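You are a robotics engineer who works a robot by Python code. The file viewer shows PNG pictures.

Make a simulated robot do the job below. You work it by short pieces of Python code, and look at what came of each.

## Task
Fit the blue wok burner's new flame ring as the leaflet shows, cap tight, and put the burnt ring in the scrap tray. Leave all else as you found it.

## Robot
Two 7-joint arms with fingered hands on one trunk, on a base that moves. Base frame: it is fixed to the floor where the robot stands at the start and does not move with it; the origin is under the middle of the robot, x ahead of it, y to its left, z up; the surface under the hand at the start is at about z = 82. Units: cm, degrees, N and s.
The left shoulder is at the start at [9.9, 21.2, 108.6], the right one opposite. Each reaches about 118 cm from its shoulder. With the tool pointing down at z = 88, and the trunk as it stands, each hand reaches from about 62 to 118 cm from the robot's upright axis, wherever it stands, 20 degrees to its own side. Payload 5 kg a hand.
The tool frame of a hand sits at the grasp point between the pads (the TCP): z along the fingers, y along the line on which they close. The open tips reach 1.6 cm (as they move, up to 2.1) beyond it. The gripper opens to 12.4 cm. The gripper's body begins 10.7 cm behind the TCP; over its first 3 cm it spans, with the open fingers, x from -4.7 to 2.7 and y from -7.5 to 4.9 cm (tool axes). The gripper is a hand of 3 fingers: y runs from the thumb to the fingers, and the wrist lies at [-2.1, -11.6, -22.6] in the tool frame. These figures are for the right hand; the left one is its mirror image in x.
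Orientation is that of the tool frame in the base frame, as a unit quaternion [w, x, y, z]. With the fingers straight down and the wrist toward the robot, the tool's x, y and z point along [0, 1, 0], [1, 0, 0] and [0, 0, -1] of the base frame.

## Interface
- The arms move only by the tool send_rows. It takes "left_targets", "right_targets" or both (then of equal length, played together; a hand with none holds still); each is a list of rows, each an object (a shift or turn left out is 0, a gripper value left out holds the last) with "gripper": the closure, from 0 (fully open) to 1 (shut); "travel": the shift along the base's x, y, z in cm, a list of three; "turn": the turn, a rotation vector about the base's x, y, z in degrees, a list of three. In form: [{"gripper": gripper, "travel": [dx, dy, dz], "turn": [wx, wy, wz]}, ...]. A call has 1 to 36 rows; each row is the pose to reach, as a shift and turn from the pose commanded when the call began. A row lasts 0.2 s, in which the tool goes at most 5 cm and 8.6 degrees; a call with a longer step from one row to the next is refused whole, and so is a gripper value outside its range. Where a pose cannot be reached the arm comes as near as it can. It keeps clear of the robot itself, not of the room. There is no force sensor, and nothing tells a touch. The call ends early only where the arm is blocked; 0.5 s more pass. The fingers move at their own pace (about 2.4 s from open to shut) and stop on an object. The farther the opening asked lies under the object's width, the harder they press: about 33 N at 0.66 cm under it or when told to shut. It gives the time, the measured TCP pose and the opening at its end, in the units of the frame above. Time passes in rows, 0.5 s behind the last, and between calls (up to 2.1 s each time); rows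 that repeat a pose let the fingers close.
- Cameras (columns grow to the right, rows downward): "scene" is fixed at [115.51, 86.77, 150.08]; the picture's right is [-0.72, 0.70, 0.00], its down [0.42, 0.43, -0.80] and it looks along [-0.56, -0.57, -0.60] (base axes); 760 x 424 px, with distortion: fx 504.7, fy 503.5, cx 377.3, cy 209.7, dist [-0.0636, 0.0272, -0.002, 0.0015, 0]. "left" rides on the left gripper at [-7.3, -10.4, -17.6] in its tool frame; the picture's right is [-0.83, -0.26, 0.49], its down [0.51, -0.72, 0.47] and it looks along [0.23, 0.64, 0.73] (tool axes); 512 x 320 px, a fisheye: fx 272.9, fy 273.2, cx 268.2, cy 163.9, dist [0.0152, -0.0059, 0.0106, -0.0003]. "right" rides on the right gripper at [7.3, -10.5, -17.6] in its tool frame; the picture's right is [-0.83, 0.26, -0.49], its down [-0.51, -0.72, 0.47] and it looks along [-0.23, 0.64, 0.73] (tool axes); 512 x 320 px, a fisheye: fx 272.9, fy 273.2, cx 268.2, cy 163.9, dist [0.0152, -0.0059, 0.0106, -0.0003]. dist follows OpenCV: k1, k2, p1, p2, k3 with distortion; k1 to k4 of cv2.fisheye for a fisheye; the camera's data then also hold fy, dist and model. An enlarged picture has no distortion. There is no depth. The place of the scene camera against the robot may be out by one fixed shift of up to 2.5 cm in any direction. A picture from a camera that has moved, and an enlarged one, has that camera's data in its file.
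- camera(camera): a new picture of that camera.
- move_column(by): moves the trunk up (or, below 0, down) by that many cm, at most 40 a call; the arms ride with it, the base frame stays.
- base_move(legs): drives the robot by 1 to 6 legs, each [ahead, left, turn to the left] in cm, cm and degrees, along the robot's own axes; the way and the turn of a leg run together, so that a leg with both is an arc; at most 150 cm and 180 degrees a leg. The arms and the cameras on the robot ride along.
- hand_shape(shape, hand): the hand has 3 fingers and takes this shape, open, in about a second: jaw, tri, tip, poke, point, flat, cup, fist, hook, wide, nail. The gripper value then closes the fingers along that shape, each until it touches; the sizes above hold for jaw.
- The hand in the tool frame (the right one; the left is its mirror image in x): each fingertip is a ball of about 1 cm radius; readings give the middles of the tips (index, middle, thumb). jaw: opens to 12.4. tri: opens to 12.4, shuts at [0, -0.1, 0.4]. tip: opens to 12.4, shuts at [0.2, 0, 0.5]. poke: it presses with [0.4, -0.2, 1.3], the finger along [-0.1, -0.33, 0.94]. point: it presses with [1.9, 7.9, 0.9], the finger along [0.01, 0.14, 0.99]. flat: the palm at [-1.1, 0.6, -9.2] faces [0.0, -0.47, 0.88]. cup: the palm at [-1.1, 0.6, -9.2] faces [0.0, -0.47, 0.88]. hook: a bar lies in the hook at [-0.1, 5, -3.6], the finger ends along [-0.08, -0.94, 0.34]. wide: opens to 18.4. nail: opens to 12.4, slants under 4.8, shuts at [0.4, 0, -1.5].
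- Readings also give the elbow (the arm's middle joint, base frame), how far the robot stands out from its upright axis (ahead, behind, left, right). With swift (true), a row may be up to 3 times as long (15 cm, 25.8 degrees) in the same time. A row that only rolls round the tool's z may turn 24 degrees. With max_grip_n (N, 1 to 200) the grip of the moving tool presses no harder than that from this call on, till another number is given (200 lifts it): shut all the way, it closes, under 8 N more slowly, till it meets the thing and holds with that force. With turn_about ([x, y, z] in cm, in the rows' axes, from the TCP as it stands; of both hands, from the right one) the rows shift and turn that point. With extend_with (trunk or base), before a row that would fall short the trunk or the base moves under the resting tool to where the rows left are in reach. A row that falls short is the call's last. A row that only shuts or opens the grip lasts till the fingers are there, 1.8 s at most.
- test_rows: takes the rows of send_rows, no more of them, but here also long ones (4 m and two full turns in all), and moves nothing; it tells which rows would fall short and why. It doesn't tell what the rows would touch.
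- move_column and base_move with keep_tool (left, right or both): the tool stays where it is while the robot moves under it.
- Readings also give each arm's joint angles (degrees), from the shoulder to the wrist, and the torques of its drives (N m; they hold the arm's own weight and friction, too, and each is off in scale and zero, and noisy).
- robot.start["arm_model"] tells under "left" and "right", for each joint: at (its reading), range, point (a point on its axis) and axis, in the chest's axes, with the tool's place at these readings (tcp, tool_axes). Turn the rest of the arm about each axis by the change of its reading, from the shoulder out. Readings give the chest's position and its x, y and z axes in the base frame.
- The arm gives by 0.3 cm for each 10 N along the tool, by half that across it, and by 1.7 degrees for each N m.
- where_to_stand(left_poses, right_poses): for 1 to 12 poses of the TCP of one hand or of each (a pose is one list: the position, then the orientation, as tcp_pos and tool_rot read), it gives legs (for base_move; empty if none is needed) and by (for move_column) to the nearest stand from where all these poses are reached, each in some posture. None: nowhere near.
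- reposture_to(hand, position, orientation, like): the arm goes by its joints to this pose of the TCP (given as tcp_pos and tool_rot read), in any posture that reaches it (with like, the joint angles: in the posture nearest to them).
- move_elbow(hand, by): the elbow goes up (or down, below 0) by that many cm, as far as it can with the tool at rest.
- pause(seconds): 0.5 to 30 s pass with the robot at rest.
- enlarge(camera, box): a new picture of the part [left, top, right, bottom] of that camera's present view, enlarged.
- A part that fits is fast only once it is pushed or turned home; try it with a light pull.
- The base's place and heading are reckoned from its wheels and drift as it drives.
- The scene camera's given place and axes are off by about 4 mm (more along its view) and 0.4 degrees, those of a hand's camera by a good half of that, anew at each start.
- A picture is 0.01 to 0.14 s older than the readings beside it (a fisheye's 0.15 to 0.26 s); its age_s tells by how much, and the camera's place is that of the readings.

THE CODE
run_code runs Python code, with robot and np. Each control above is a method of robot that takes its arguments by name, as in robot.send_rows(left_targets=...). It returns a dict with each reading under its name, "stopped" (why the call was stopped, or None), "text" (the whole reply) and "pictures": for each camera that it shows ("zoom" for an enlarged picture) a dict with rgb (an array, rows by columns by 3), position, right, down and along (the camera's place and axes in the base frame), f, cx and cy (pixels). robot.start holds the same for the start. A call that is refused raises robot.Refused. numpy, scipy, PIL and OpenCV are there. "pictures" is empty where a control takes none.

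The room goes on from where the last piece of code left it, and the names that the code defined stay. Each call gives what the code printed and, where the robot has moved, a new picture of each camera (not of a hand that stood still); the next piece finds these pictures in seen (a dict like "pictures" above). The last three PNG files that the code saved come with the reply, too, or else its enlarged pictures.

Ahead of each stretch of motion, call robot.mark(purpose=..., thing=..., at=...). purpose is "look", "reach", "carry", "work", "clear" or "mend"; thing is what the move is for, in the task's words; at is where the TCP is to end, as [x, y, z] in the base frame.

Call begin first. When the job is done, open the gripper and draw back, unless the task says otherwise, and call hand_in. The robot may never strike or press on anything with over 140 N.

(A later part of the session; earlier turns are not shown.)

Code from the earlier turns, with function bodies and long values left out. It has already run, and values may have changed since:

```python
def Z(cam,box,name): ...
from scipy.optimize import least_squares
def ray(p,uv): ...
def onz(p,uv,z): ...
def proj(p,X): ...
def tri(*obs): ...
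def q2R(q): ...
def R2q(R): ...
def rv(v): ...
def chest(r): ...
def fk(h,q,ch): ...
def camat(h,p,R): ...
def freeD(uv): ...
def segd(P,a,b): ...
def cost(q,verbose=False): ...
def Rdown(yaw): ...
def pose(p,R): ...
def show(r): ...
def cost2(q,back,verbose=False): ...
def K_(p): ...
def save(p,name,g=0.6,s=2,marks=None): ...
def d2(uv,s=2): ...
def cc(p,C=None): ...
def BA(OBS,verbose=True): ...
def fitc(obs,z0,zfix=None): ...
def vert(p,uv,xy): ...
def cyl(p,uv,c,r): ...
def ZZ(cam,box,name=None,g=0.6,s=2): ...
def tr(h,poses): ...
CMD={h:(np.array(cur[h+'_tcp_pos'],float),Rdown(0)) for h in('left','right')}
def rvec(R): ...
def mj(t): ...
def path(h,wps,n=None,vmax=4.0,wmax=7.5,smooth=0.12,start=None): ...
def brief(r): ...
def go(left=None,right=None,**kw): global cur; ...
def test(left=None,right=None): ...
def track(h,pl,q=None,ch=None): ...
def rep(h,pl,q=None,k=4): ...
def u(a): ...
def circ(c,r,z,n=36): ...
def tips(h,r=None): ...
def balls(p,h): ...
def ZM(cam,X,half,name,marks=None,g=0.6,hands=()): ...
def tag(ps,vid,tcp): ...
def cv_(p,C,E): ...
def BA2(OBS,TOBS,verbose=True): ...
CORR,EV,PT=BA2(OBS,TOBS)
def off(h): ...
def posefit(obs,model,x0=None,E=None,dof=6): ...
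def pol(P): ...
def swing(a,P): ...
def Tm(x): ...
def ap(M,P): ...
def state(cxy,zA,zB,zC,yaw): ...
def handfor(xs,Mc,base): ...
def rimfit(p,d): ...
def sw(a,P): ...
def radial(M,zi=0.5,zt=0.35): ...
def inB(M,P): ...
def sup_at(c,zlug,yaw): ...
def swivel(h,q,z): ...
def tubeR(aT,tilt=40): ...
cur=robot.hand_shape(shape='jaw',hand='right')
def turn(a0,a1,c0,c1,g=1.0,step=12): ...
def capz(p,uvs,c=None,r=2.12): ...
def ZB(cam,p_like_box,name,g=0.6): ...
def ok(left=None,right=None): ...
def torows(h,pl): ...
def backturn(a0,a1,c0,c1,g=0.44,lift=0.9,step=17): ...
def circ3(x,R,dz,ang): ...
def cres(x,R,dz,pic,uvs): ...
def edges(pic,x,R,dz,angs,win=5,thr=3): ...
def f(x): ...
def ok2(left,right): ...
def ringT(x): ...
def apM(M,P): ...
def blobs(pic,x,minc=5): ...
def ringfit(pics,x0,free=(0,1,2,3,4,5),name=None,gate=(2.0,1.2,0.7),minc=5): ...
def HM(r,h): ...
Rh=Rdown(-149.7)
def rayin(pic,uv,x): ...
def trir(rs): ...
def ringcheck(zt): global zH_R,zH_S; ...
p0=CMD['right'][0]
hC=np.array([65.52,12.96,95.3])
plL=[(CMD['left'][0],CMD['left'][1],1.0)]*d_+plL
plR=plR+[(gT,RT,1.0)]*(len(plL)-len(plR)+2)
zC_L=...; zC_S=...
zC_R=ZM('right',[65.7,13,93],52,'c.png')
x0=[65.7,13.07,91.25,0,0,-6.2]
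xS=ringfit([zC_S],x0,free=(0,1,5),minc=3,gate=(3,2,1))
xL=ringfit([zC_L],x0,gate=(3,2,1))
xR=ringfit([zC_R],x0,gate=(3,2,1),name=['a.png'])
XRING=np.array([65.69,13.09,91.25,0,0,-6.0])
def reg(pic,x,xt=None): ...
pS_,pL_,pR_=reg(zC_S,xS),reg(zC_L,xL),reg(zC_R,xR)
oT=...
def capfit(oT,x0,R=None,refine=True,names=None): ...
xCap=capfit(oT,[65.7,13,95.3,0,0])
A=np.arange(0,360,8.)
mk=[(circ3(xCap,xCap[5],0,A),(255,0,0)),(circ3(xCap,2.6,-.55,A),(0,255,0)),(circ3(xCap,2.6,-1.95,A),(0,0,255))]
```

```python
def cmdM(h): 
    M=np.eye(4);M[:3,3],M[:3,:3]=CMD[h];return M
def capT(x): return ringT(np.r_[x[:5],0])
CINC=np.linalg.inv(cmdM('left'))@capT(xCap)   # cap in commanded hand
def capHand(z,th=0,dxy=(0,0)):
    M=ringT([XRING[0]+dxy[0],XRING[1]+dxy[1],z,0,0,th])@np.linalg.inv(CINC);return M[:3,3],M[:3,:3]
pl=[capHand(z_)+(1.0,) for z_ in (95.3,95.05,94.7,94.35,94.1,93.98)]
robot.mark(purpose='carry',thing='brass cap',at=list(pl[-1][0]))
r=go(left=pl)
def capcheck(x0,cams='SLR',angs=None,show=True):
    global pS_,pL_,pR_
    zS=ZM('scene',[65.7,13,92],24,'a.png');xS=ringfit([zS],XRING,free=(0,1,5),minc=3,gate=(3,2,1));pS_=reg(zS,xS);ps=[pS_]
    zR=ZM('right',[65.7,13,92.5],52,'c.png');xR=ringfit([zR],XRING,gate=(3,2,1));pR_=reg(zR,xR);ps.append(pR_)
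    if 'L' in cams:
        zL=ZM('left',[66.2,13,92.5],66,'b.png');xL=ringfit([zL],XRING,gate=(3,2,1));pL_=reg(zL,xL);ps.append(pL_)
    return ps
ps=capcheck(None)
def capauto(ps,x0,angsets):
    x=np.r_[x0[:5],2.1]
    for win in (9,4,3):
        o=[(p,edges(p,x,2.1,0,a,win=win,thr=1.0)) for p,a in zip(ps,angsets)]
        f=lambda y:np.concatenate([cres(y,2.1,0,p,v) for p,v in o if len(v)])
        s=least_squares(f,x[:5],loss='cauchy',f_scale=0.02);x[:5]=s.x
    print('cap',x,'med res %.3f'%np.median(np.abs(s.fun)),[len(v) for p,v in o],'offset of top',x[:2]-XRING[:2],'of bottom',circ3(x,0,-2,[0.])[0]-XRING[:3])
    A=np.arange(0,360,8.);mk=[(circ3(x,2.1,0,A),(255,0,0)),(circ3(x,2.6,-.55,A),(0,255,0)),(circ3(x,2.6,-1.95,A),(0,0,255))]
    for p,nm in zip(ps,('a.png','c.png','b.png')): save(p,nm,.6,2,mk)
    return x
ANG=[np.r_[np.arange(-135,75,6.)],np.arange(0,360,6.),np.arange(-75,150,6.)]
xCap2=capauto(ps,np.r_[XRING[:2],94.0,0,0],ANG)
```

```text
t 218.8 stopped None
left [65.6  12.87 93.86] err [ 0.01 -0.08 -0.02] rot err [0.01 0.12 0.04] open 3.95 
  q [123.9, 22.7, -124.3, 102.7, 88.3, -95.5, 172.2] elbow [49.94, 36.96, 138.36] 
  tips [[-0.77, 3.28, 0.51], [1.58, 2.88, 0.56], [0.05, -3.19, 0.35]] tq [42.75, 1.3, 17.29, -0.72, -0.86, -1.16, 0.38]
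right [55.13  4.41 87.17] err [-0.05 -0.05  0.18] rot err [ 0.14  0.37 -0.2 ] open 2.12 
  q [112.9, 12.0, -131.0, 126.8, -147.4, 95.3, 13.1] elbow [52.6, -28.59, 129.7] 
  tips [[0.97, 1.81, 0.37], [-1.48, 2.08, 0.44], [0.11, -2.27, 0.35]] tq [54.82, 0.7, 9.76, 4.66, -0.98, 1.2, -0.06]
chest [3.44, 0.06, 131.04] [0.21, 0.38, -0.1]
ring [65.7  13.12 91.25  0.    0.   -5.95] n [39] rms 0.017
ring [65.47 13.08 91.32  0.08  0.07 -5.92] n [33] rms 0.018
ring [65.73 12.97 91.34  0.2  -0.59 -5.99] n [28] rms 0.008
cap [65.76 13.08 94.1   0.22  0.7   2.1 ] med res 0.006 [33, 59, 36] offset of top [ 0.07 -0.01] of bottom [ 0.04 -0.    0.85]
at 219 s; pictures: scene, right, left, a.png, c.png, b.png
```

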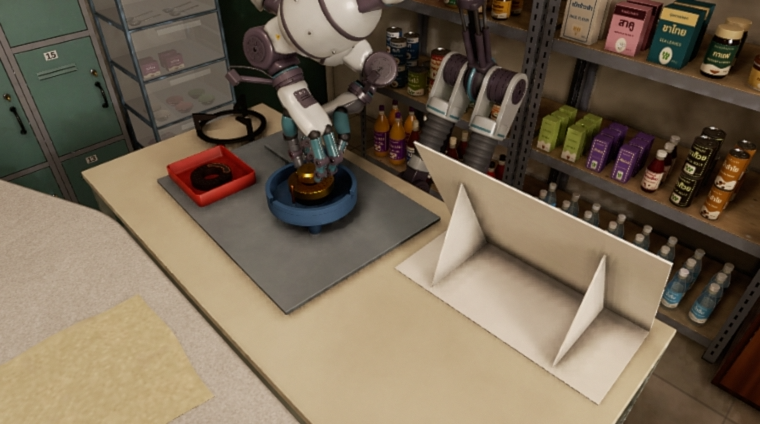

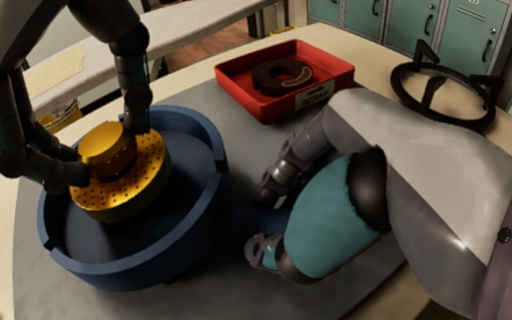

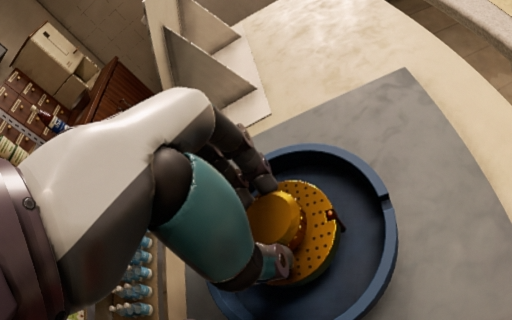

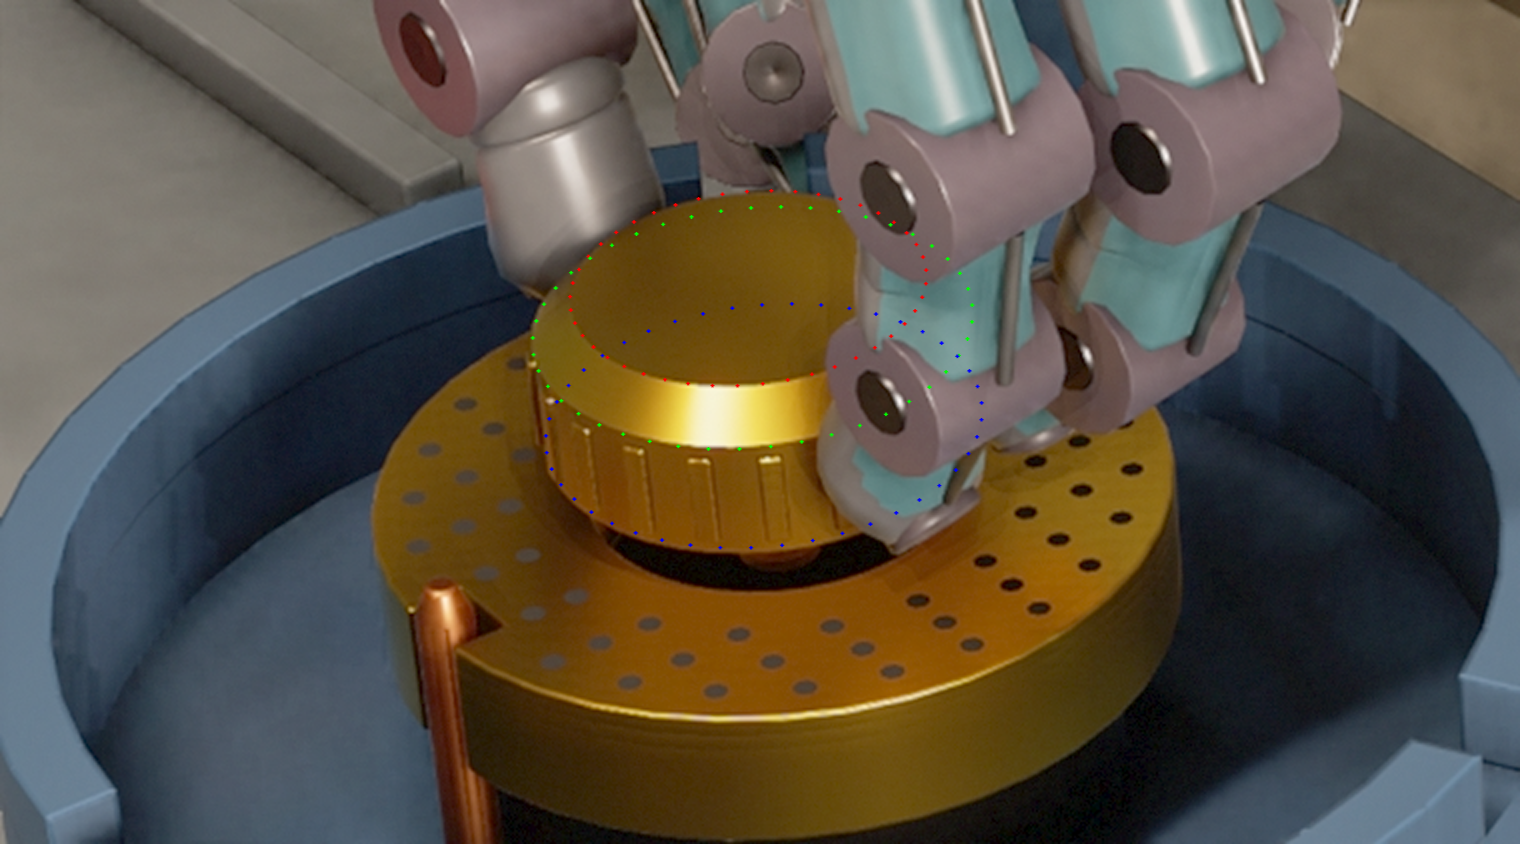

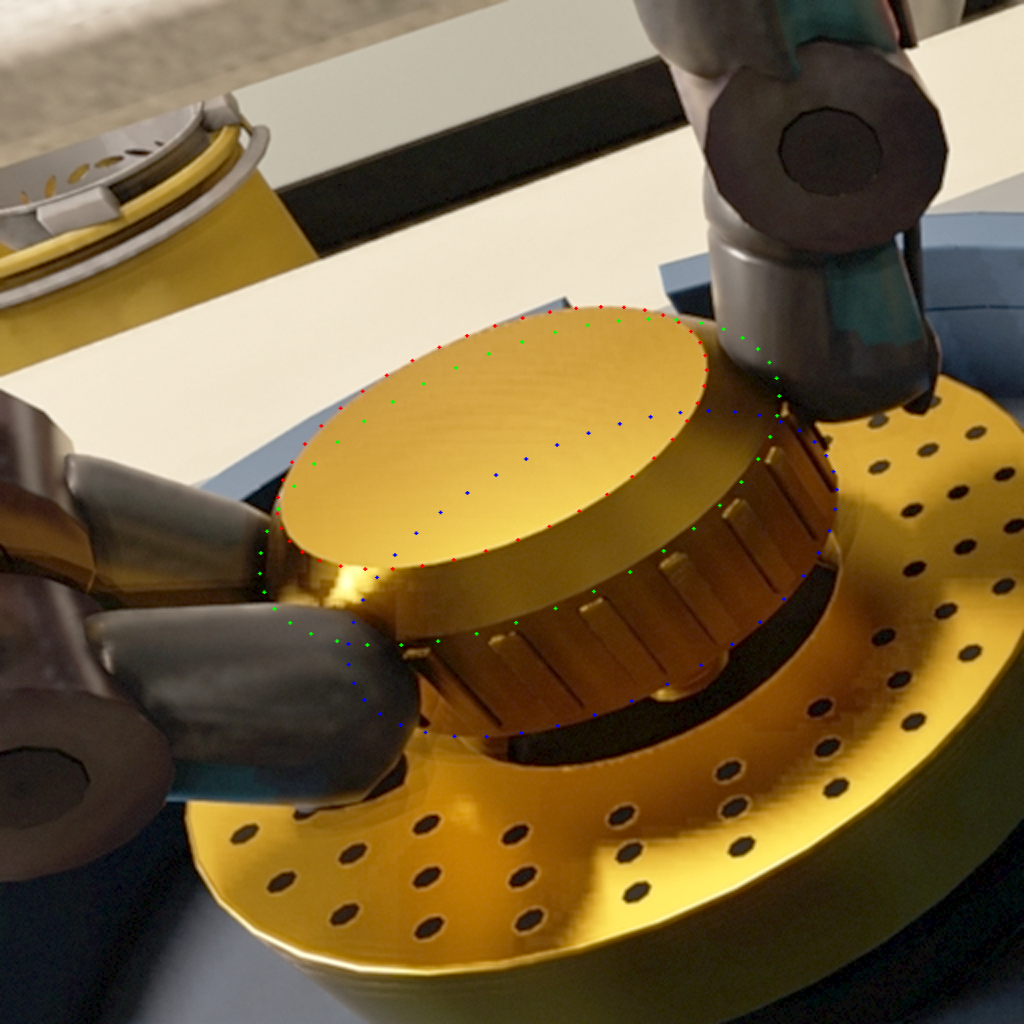

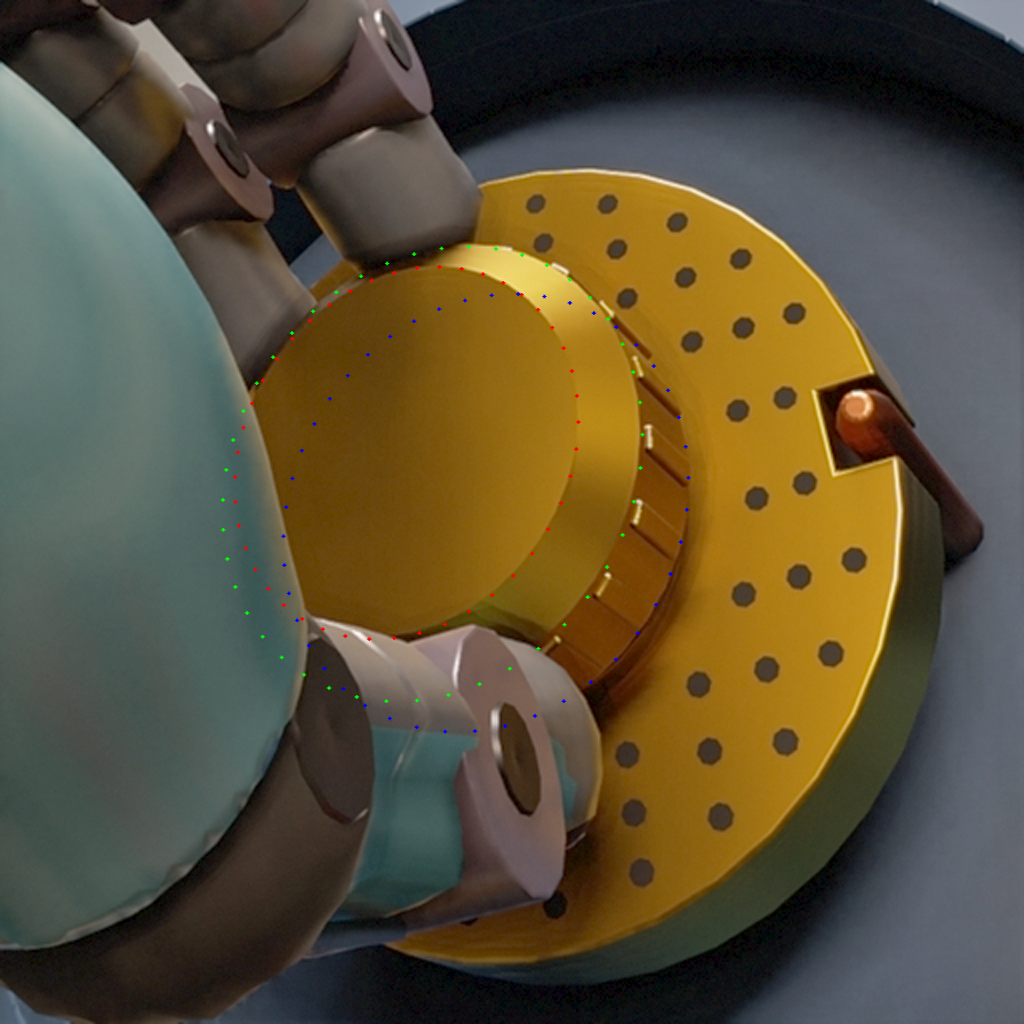

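```python
CINC=np.linalg.inv(cmdM('left'))@capT(np.r_[xCap2[:3],xCap2[3:5]*0.8])
pl=[capHand(z_)+(1.0,) for z_ in (93.97,93.85,93.76)]
n=33;v=np.minimum(1,np.minimum((np.arange(n)+.7)/2.5,(n-np.arange(n)-.5)/2.5));s_=np.cumsum(v)/v.sum()
pl+=[capHand(93.76-0.14*t,-255*t)+(1.0,) for t in s_]
print(np.diff(s_).max()*255)
if ok(left=pl):
    robot.mark(purpose='work',thing='brass cap',at=list(pl[-1][0]))
    r=go(left=pl)
    ps=capcheck(None,'SR')
```

```text
8.289986996098834
left 36 every row is in reach
t 226.3 stopped None
left [65.76 12.75 93.51] err [-0.1  -0.21  0.11] rot err [-0.29 -0.19  0.04] open 3.95 
  q [108.4, 32.2, -104.7, 81.7, 123.7, -90.9, -113.8] elbow [47.48, 43.57, 128.31] 
  tips [[-0.97, 3.28, 0.46], [1.58, 2.88, 0.56], [0.0, -3.0, 0.29]] tq [42.74, 3.14, 17.48, 2.2, 0.29, -0.58, 0.4]
right [55.16  4.43 87.21] err [-0.02 -0.03  0.22] rot err [ 0.23  0.02 -0.09] open 2.03 
  q [112.5, 11.8, -131.3, 126.4, -147.8, 95.2, 13.2] elbow [52.68, -28.08, 129.68] 
  tips [[0.88, 1.75, 0.44], [-1.52, 2.07, 0.5], [0.19, -2.27, 0.27]] tq [51.53, 1.63, 9.6, 6.35, -0.54, 0.8, -0.12]
chest [3.43, 0.0, 131.28] [0.21, 0.38, -0.1]
ring [65.7  13.12 91.25  0.    0.   -6.05] n [42] rms 0.020
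ring [65.32 13.01 91.33  0.14  0.18 -5.95] n [32] rms 0.014
at 226 s; pictures: scene, left, a.png, c.png
```

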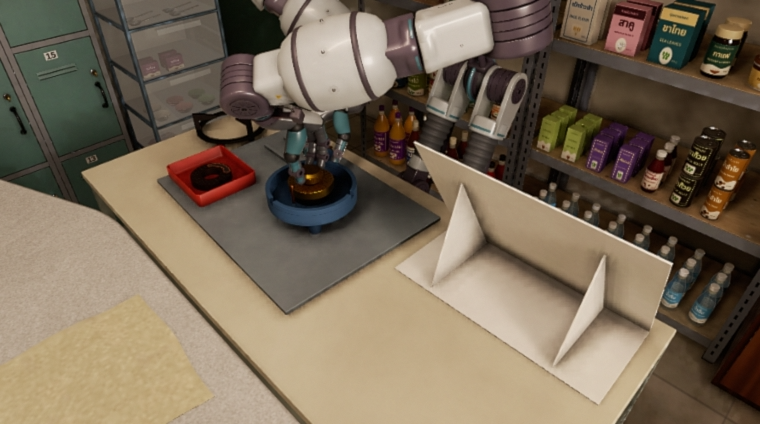

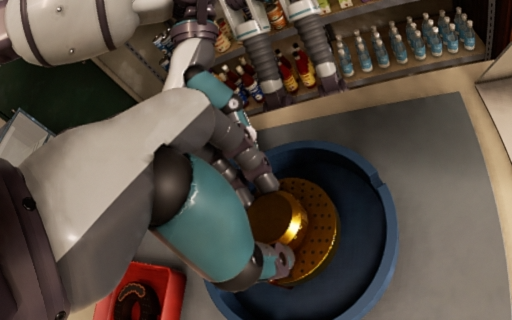

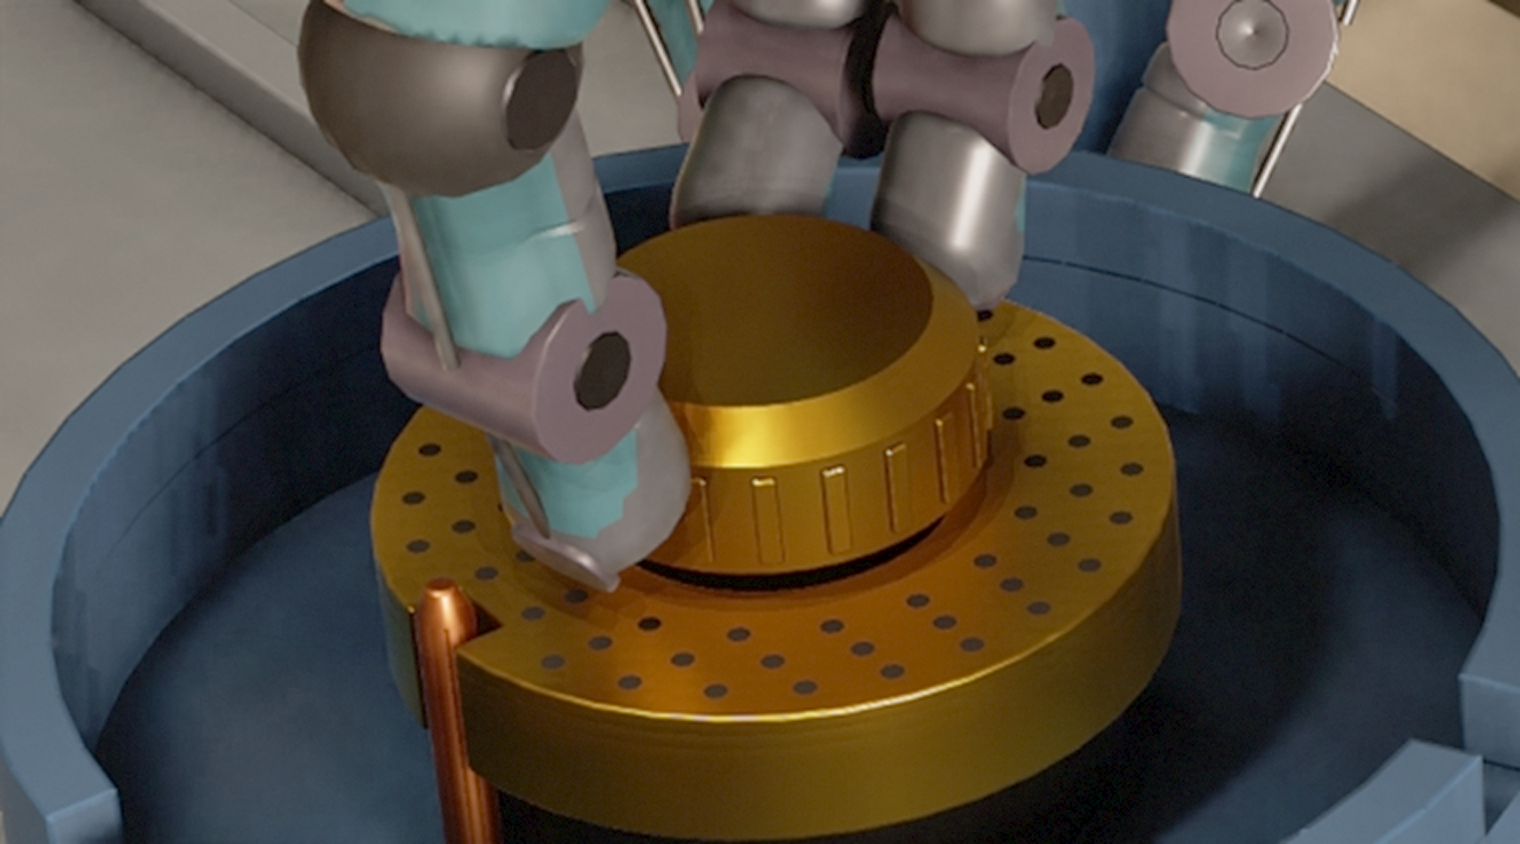

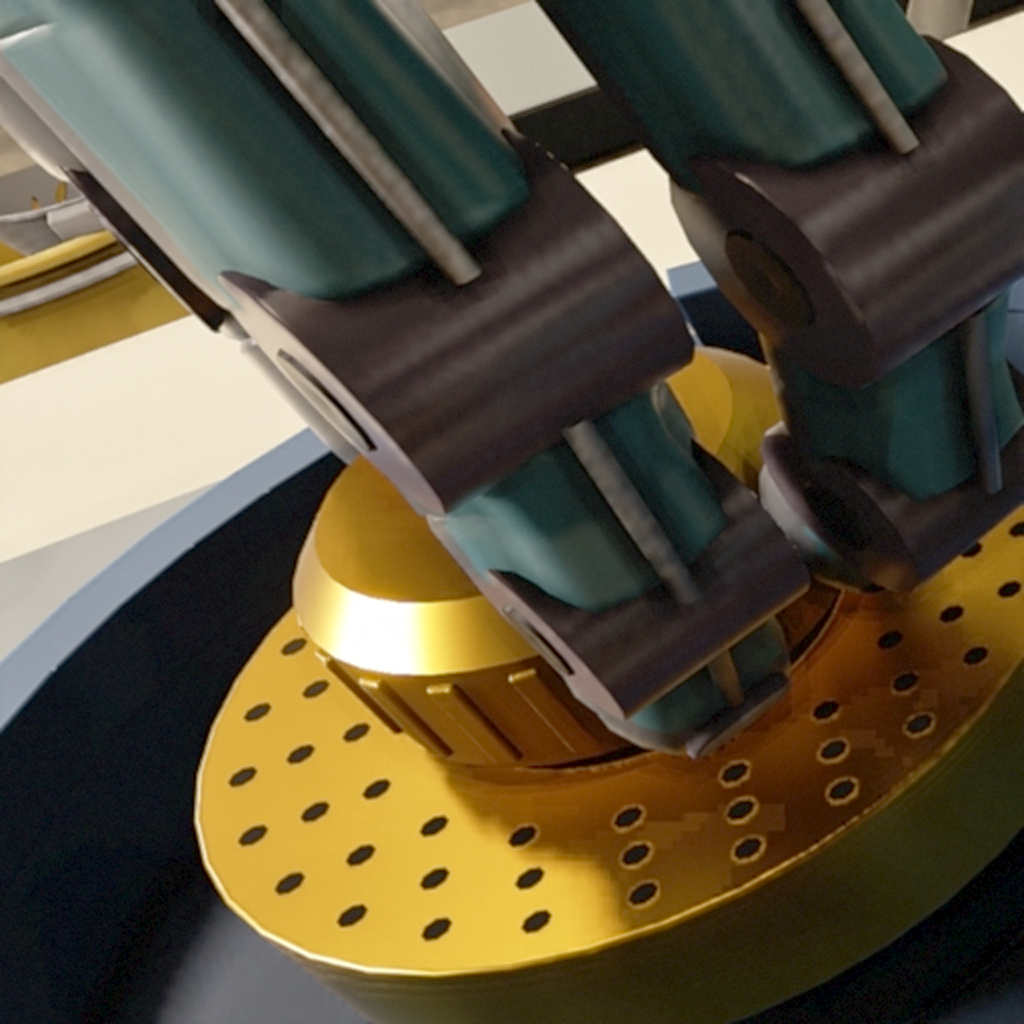

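```python
CXY=np.array([65.72,13.07])
def stroke_cw(zg,a1=-160,dz=-0.17,step=11,first=False):
    c0,R0c=CMD['left'];c0=np.array(c0);c1=np.r_[CXY,zg]
    a0=np.degrees(np.arctan2(R0c[1,1],R0c[0,1]))
    if first:
        cm=np.r_[CXY,c0[2]+0.25];pl=[(c0+[0,0,.05],R0c,0.44),(c0+[0,0,.1],R0c,0.44),(cm,Rdown(a0+2),0.44)];c0=cm;a0+=2
    else: pl=[(c0+[0,0,0.05],Rdown(a0),0.44)]*2
    pl+=backturn(a0,95,c0,c1,lift=0.7)+[(c1,Rdown(95),0.5),(c1,Rdown(95),1.0),(c1,Rdown(95),1.0)]
    robot.mark(purpose='work',thing='brass cap',at=list(c1+[0,0,dz]))
    r=go(left=pl)
    if r.get('stopped'): return r
    return go(left=turn(95,a1,c1,c1+[0,0,dz*(95-a1)/255],step=step))
def captop():
    p=ZM('scene',[65.7,13,92],24,'a.png');return p
r=stroke_cw(93.52,first=True)
z=captop();save(cc(z),'b.png')
if not r.get('stopped') and 3.5<cur['left_opening']<4.8:
    r=stroke_cw(93.40)
    z=captop()
```

```text
t 234.1 stopped None
left [65.67 12.94 93.42] err [-0.05 -0.13 -0.1 ] rot err [-0.11 -0.    0.16] open 4.45 
  q [114.9, 26.6, -113.1, 100.8, 82.8, -104.8, 169.1] elbow [49.61, 39.61, 132.11] 
  tips [[-0.91, 3.1, 0.49], [1.57, 3.09, 0.42], [0.0, -3.42, 0.26]] tq [41.81, 0.47, 19.39, 1.79, -0.47, -1.26, 0.43]
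right [55.17  4.41 87.2 ] err [-0.01 -0.05  0.21] rot err [ 0.37  0.07 -0.16] open 2.02 
  q [112.7, 11.9, -131.1, 126.6, -147.7, 95.3, 13.2] elbow [52.73, -28.44, 129.79] 
  tips [[0.82, 1.72, 0.32], [-1.52, 2.07, 0.5], [0.16, -2.3, 0.32]] tq [53.09, 0.36, 10.25, 5.13, -0.56, 0.94, -0.33]
chest [3.21, 0.13, 131.13] [0.21, 0.38, -0.1]
t 240.0 stopped None
left [65.54 13.11 93.52] err [-0.18  0.04  0.17] rot err [ 0.03 -0.16 -0.05] open 3.91 
  q [108.4, 33.9, -104.3, 83.1, 124.2, -89.3, -115.6] elbow [46.65, 45.1, 127.96] 
  tips [[-0.89, 3.01, 0.48], [1.51, 2.96, 0.48], [-0.02, -3.32, 0.37]] tq [42.62, 0.08, 20.13, 1.56, 0.08, 1.64, -0.11]
right [55.25  4.39 87.2 ] err [ 0.07 -0.07  0.21] rot err [ 0.3  -0.07 -0.21] open 1.97 
  q [112.7, 11.9, -131.2, 126.5, -147.8, 95.3, 13.3] elbow [52.81, -28.31, 129.65] 
  tips [[0.77, 1.8, 0.53], [-1.52, 2.07, 0.5], [-0.01, -2.22, 0.3]] tq [50.08, -0.67, 9.14, 8.11, -0.14, 0.41, -0.67]
chest [3.22, 0.07, 131.12] [0.21, 0.38, -0.1]
t 247.6 stopped None
left [65.74 12.89 93.42] err [ 0.02 -0.18  0.02] rot err [0.   0.   0.04] open 4.21 
  q [113.3, 26.9, -111.7, 100.6, 81.6, -105.8, 168.7] elbow [49.55, 39.84, 131.85] 
  tips [[-1.03, 3.14, 0.5], [1.68, 3.04, 0.42], [0.0, -3.24, 0.28]] tq [42.41, 1.17, 19.68, 2.75, -0.82, -1.21, 0.37]
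right [55.26  4.37 87.18] err [ 0.08 -0.09  0.19] rot err [ 0.35  0.21 -0.29] open 2.01 
  q [112.4, 11.9, -131.2, 126.4, -147.7, 95.1, 13.4] elbow [52.71, -28.44, 129.68] 
  tips [[0.95, 1.65, 0.39], [-1.48, 2.01, 0.4], [0.0, -2.29, 0.32]] tq [51.1, 0.09, 9.13, 5.84, -0.32, 0.76, -0.58]
chest [3.23, 0.04, 131.31] [0.21, 0.38, -0.1]
t 253.4 stopped None
left [65.51 13.09 93.31] err [-0.21  0.02  0.08] rot err [-0.07 -0.09 -0.05] open 3.87 
  q [108.2, 33.9, -104.2, 83.0, 124.1, -89.3, -115.9] elbow [46.6, 45.08, 127.76] 
  tips [[-1.03, 3.14, 0.5], [1.56, 2.9, 0.47], [-0.1, -3.12, 0.29]] tq [42.73, 2.66, 18.43, 1.7, 0.05, 0.27, 0.08]
right [55.26  4.38 87.19] err [ 0.08 -0.08  0.2 ] rot err [ 0.39  0.11 -0.3 ] open 2.04 
  q [112.6, 12.0, -131.1, 126.5, -147.7, 95.2, 13.3] elbow [52.72, -28.31, 129.67] 
  tips [[0.95, 1.65, 0.39], [-1.61, 1.96, 0.38], [0.05, -2.24, 0.32]] tq [50.42, 0.64, 8.91, 7.74, -0.07, 0.53, -0.56]
chest [3.38, 0.03, 131.26] [0.21, 0.38, -0.1]
at 253 s; pictures: scene, left, b.png, a.png
```

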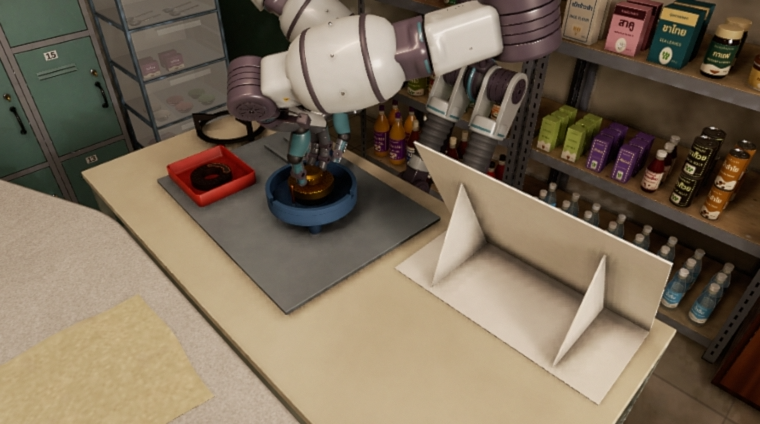

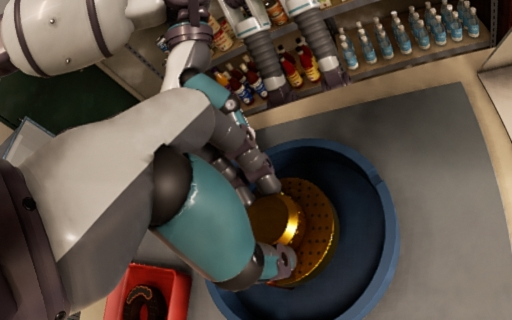

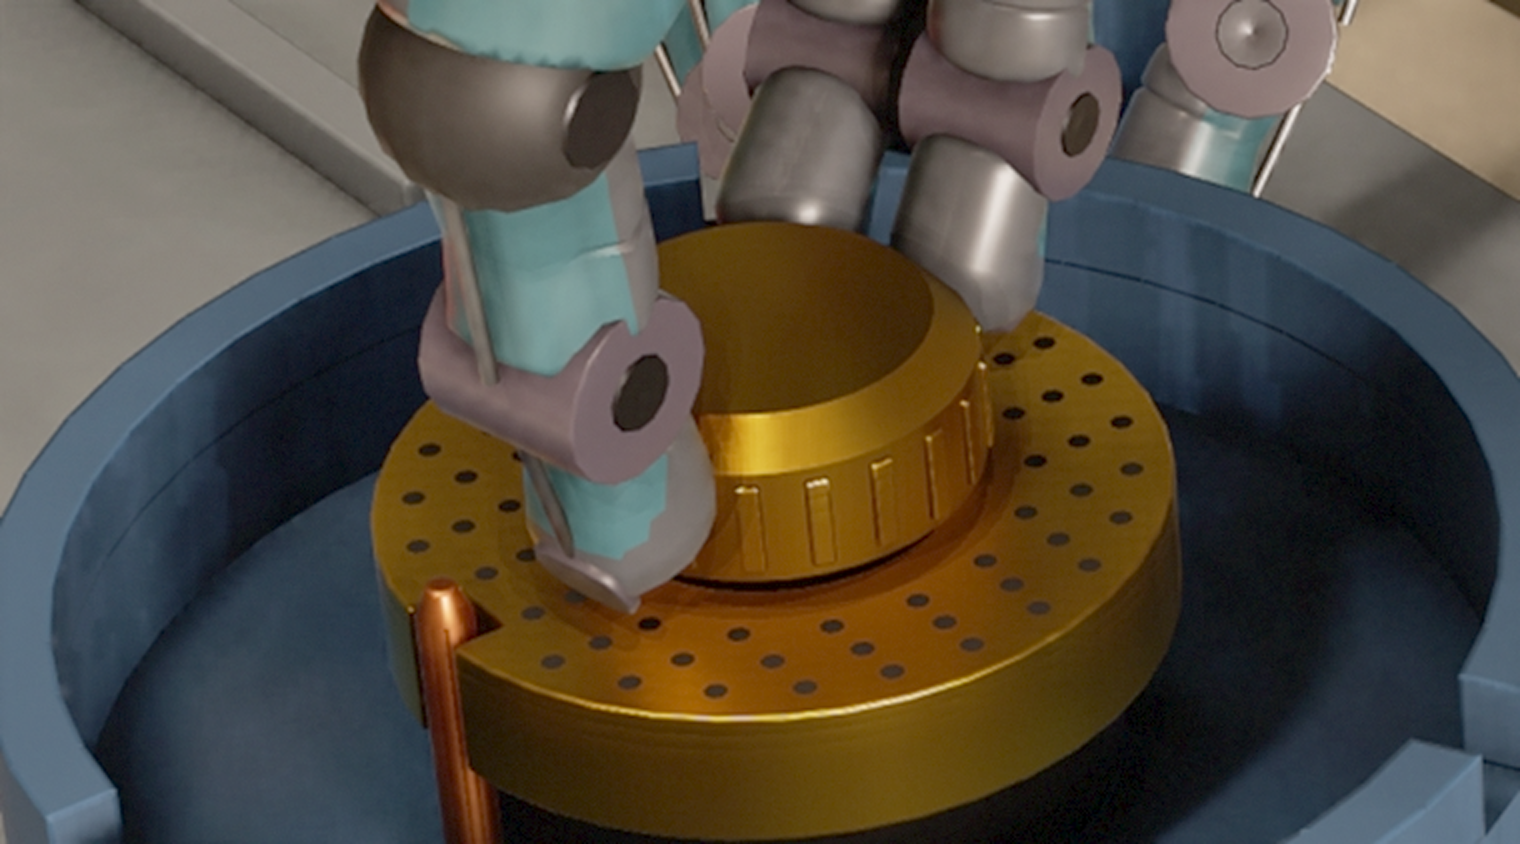

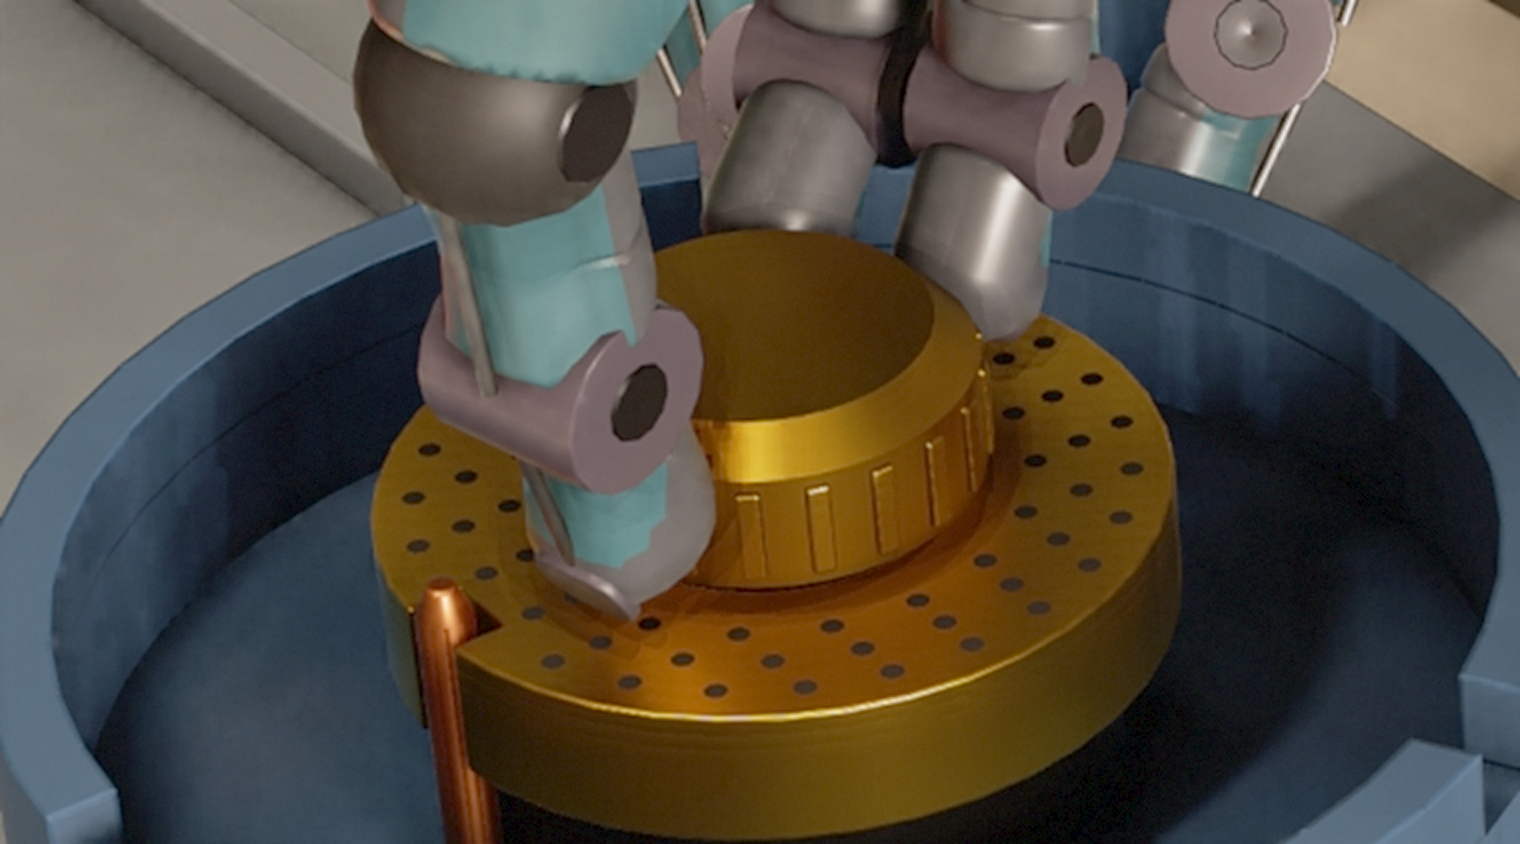

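```python
r=stroke_cw(93.27)
z=captop();save(cc(z),'b.png')
if not r.get('stopped') and 3.5<cur['left_opening']<4.8:
    r=stroke_cw(93.15)
    z=captop()
```

```text
t 261.4 stopped None
left [65.78 13.13 93.18] err [ 0.06  0.06 -0.09] rot err [-0.12  0.22  0.04] open 4.3 
  q [114.1, 26.8, -112.3, 100.7, 82.1, -105.3, 168.7] elbow [49.59, 39.99, 131.68] 
  tips [[-0.84, 3.09, 0.53], [1.58, 3.0, 0.39], [-0.03, -3.38, 0.34]] tq [41.3, 1.5, 20.13, 2.27, -0.24, -1.06, 0.34]
right [55.29  4.38 87.18] err [ 0.11 -0.08  0.19] rot err [ 0.49  0.15 -0.27] open 2.05 
  q [112.7, 12.0, -131.1, 126.6, -147.8, 95.2, 13.3] elbow [52.55, -28.58, 130.11] 
  tips [[0.95, 1.65, 0.39], [-1.61, 1.96, 0.38], [0.07, -2.33, 0.29]] tq [50.2, 0.5, 9.08, 6.63, -0.07, 0.66, -0.56]
chest [3.5, 0.02, 131.19] [0.21, 0.38, -0.1]
t 267.4 stopped None
left [65.54 13.25 93.12] err [-0.18  0.18  0.02] rot err [-0.16 -0.03  0.04] open 3.95 
  q [108.4, 34.0, -104.6, 83.1, 124.3, -88.9, -115.9] elbow [46.79, 45.05, 127.59] 
  tips [[-0.89, 2.96, 0.5], [1.63, 3.06, 0.42], [-0.01, -3.3, 0.27]] tq [44.09, -0.29, 22.69, 1.49, 0.08, 0.89, 0.0]
right [55.29  4.39 87.19] err [ 0.11 -0.07  0.2 ] rot err [ 0.39  0.11 -0.3 ] open 2.06 
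  q [112.7, 12.0, -131.1, 126.5, -147.8, 95.1, 13.3] elbow [52.55, -28.58, 130.11] 
  tips [[0.95, 1.65, 0.39], [-1.61, 1.96, 0.38], [0.07, -2.33, 0.29]] tq [49.35, -0.73, 9.39, 7.64, -0.11, 0.47, -0.62]
chest [3.42, 0.01, 131.18] [0.21, 0.38, -0.1]
t 275.2 stopped None
left [65.82 13.06 93.02] err [ 0.1  -0.01 -0.13] rot err [-0.1  -0.23 -0.19] open 3.99 
  q [112.7, 27.1, -111.0, 100.8, 80.8, -106.3, 168.8] elbow [49.23, 39.75, 130.97] 
  tips [[-0.81, 3.16, 0.51], [1.74, 2.92, 0.41], [-0.01, -3.3, 0.27]] tq [42.08, -0.02, 19.64, 2.77, -0.34, -0.89, 0.3]
right [55.3   4.39 87.18] err [ 0.12 -0.07  0.19] rot err [ 0.49  0.15 -0.27] open 2.06 
  q [112.5, 12.0, -131.2, 126.5, -147.8, 95.1, 13.4] elbow [52.55, -28.58, 130.11] 
  tips [[0.95, 1.65, 0.39], [-1.61, 1.96, 0.38], [0.07, -2.33, 0.29]] tq [48.32, -0.42, 9.04, 7.18, -0.03, 0.51, -0.83]
chest [3.33, -0.02, 131.28] [0.21, 0.38, -0.1]
t 281.0 stopped None
left [65.65 13.04 93.02] err [-0.07 -0.03  0.04] rot err [-0.1  -0.35 -0.05] open 3.84 
  q [107.8, 34.0, -103.7, 83.2, 123.7, -89.2, -115.7] elbow [46.91, 44.96, 127.32] 
  tips [[-1.0, 3.02, 0.52], [1.59, 2.82, 0.45], [-0.11, -3.29, 0.25]] tq [43.14, 0.99, 19.57, -0.03, -0.63, 1.42, 0.06]
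right [55.27  4.39 87.2 ] err [ 0.09 -0.07  0.21] rot err [ 0.4  -0.04 -0.17] open 2.05 
  q [112.7, 12.0, -131.1, 126.5, -147.7, 95.2, 13.3] elbow [52.88, -28.09, 129.9] 
  tips [[0.95, 1.65, 0.39], [-1.39, 1.96, 0.44], [0.07, -2.33, 0.29]] tq [48.62, -0.53, 9.26, 9.25, -0.03, 0.3, -0.64]
chest [3.24, 0.04, 131.2] [0.21, 0.38, -0.1]
at 281 s; pictures: scene, b.png, a.png
```

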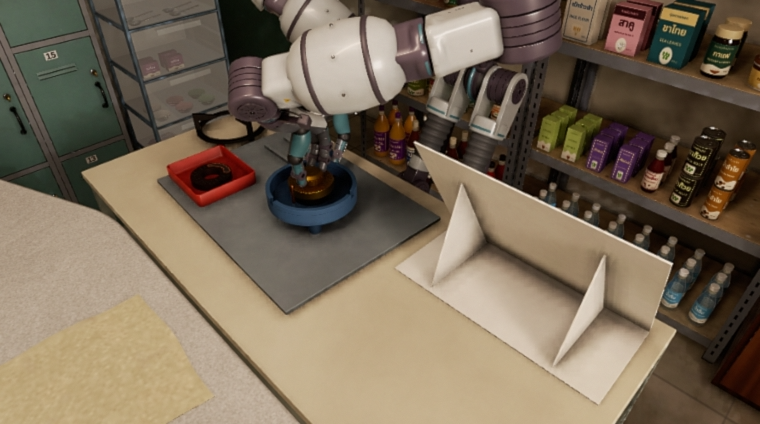

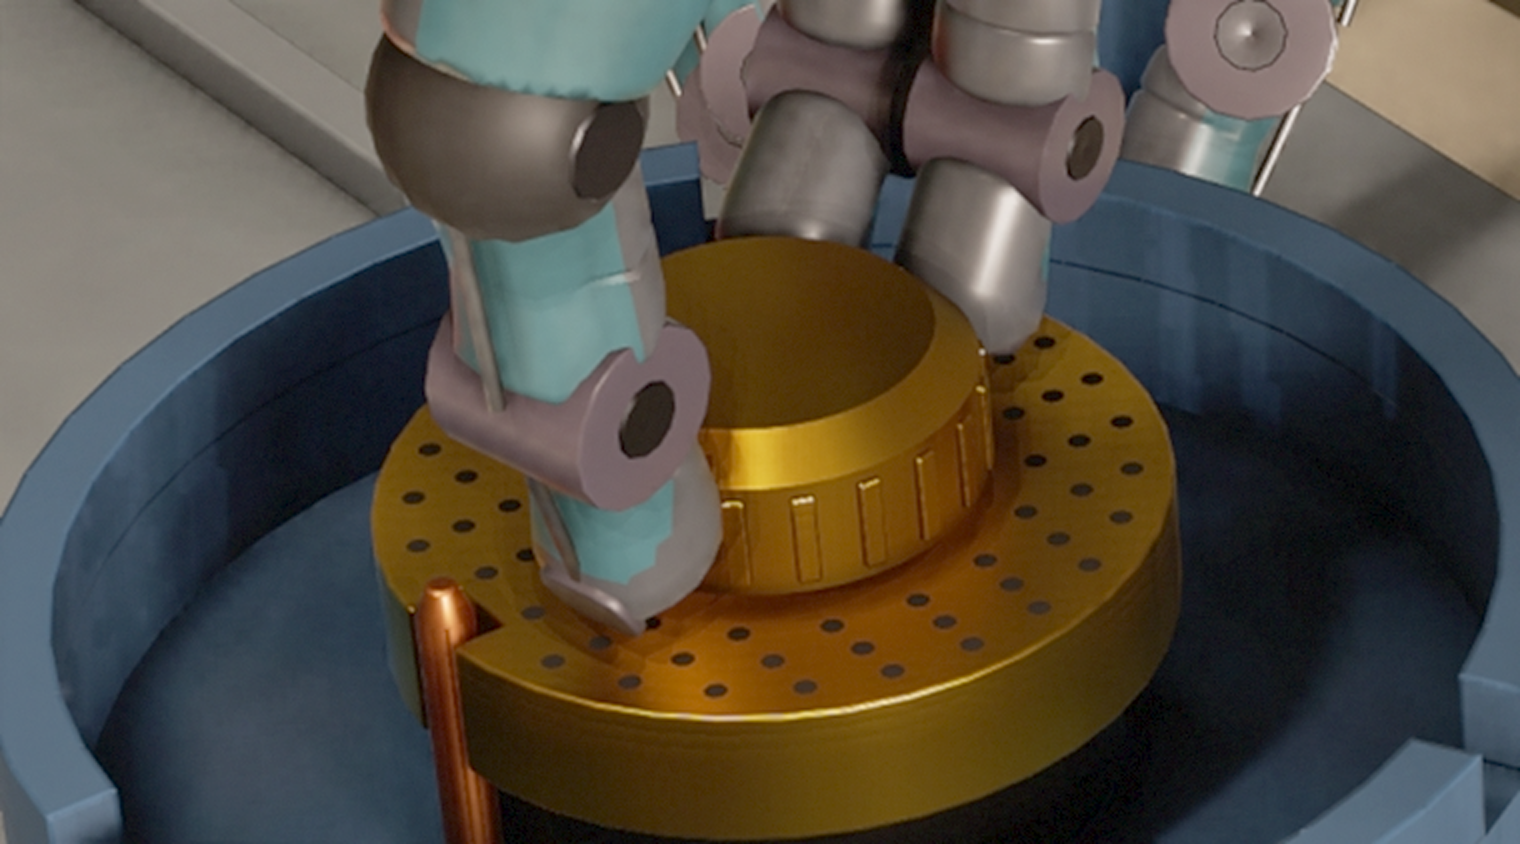

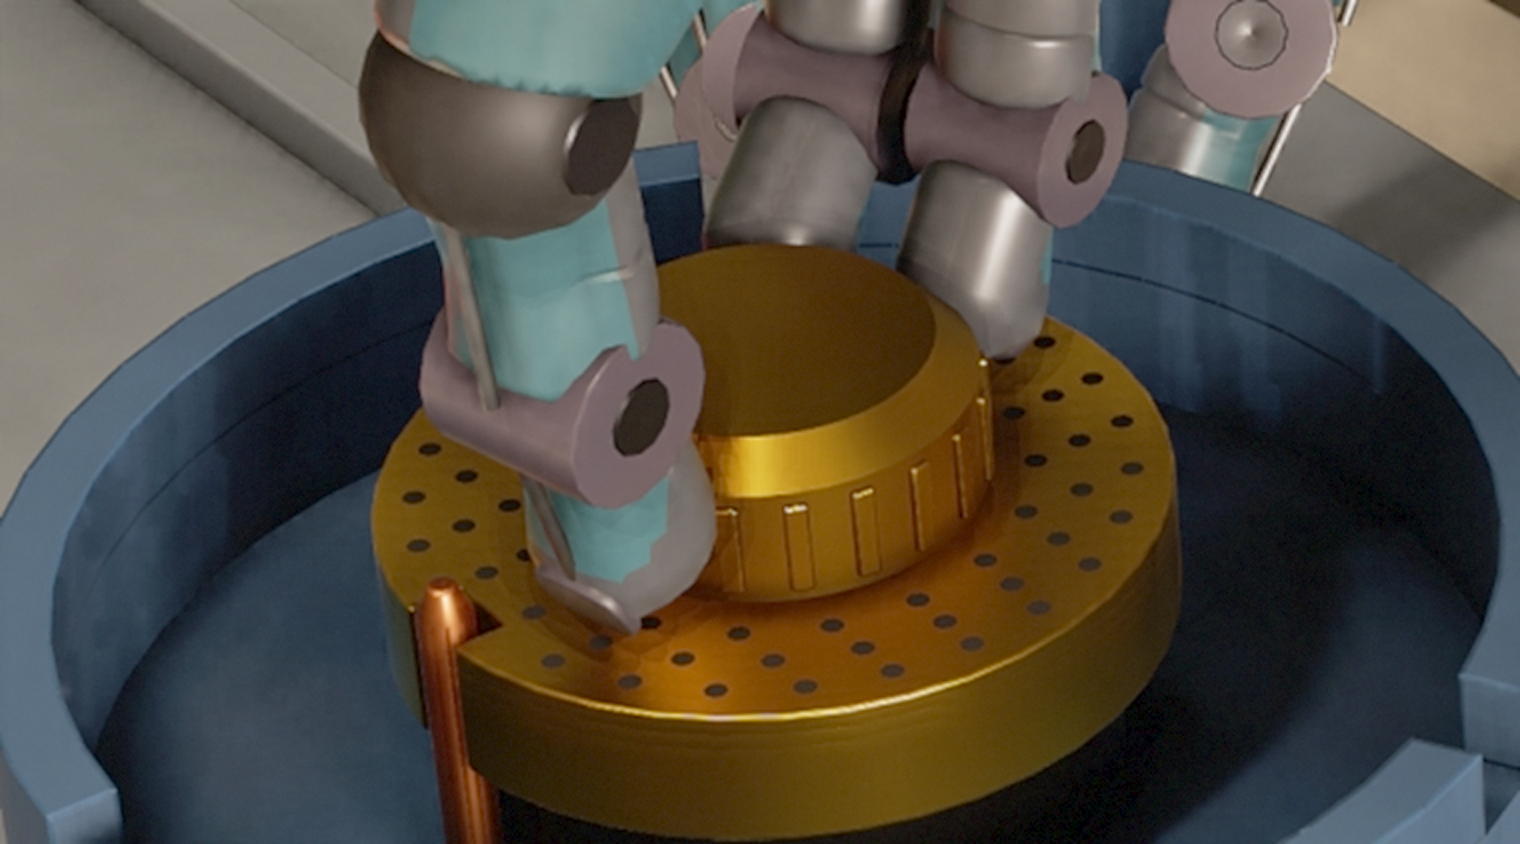

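```python
r=stroke_cw(93.05,a1=-45,dz=-0.17)
z=captop();save(cc(z),'b.png')
zl0=ZZ('left',[225,165,335,275],'c.png')
```

```text
t 288.7 stopped None
left [65.71 12.85 93.09] err [-0.01 -0.22  0.04] rot err [ 0.12 -0.22  0.27] open 4.4 
  q [113.3, 26.8, -111.7, 100.7, 81.4, -105.8, 169.2] elbow [49.51, 39.86, 131.14] 
  tips [[-0.91, 3.01, 0.52], [1.56, 3.09, 0.37], [0.04, -3.27, 0.31]] tq [41.1, 3.56, 17.37, 2.46, -0.3, -1.95, 0.18]
right [55.27  4.37 87.17] err [ 0.09 -0.09  0.18] rot err [ 0.4  -0.04 -0.17] open 2.02 
  q [112.7, 11.9, -131.1, 126.6, -147.7, 95.2, 13.3] elbow [52.99, -28.55, 129.87] 
  tips [[0.95, 1.65, 0.39], [-1.39, 1.96, 0.44], [0.13, -2.29, 0.28]] tq [48.84, 0.66, 8.9, 7.08, 0.06, 0.65, -0.5]
chest [3.47, 0.08, 131.1] [0.21, 0.38, -0.1]
t 292.4 stopped None
left [65.55 12.81 92.97] err [-0.17 -0.26  0.01] rot err [0.21 0.09 0.18] open 4.09 
  q [121.1, 50.6, -123.5, 114.6, 64.3, -30.7, 33.4] elbow [37.48, 56.18, 134.75] 
  tips [[-0.9, 3.0, 0.47], [1.53, 2.97, 0.45], [-0.14, -3.42, 0.34]] tq [36.65, -0.04, 20.55, -1.01, -1.26, 0.71, 0.02]
right [55.28  4.37 87.17] err [ 0.1  -0.09  0.18] rot err [ 0.33  0.05 -0.06] open 2.05 
  q [112.2, 11.8, -131.5, 126.2, -148.0, 94.9, 13.3] elbow [52.7, -28.37, 130.06] 
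  tips [[0.79, 1.71, 0.43], [-1.39, 1.96, 0.44], [0.13, -2.29, 0.28]] tq [50.14, -0.11, 8.97, 6.66, -0.16, 0.71, -0.25]
chest [3.28, -0.05, 131.4] [0.21, 0.38, -0.1]
at 292 s; pictures: scene, left, a.png, b.png, c.png
```

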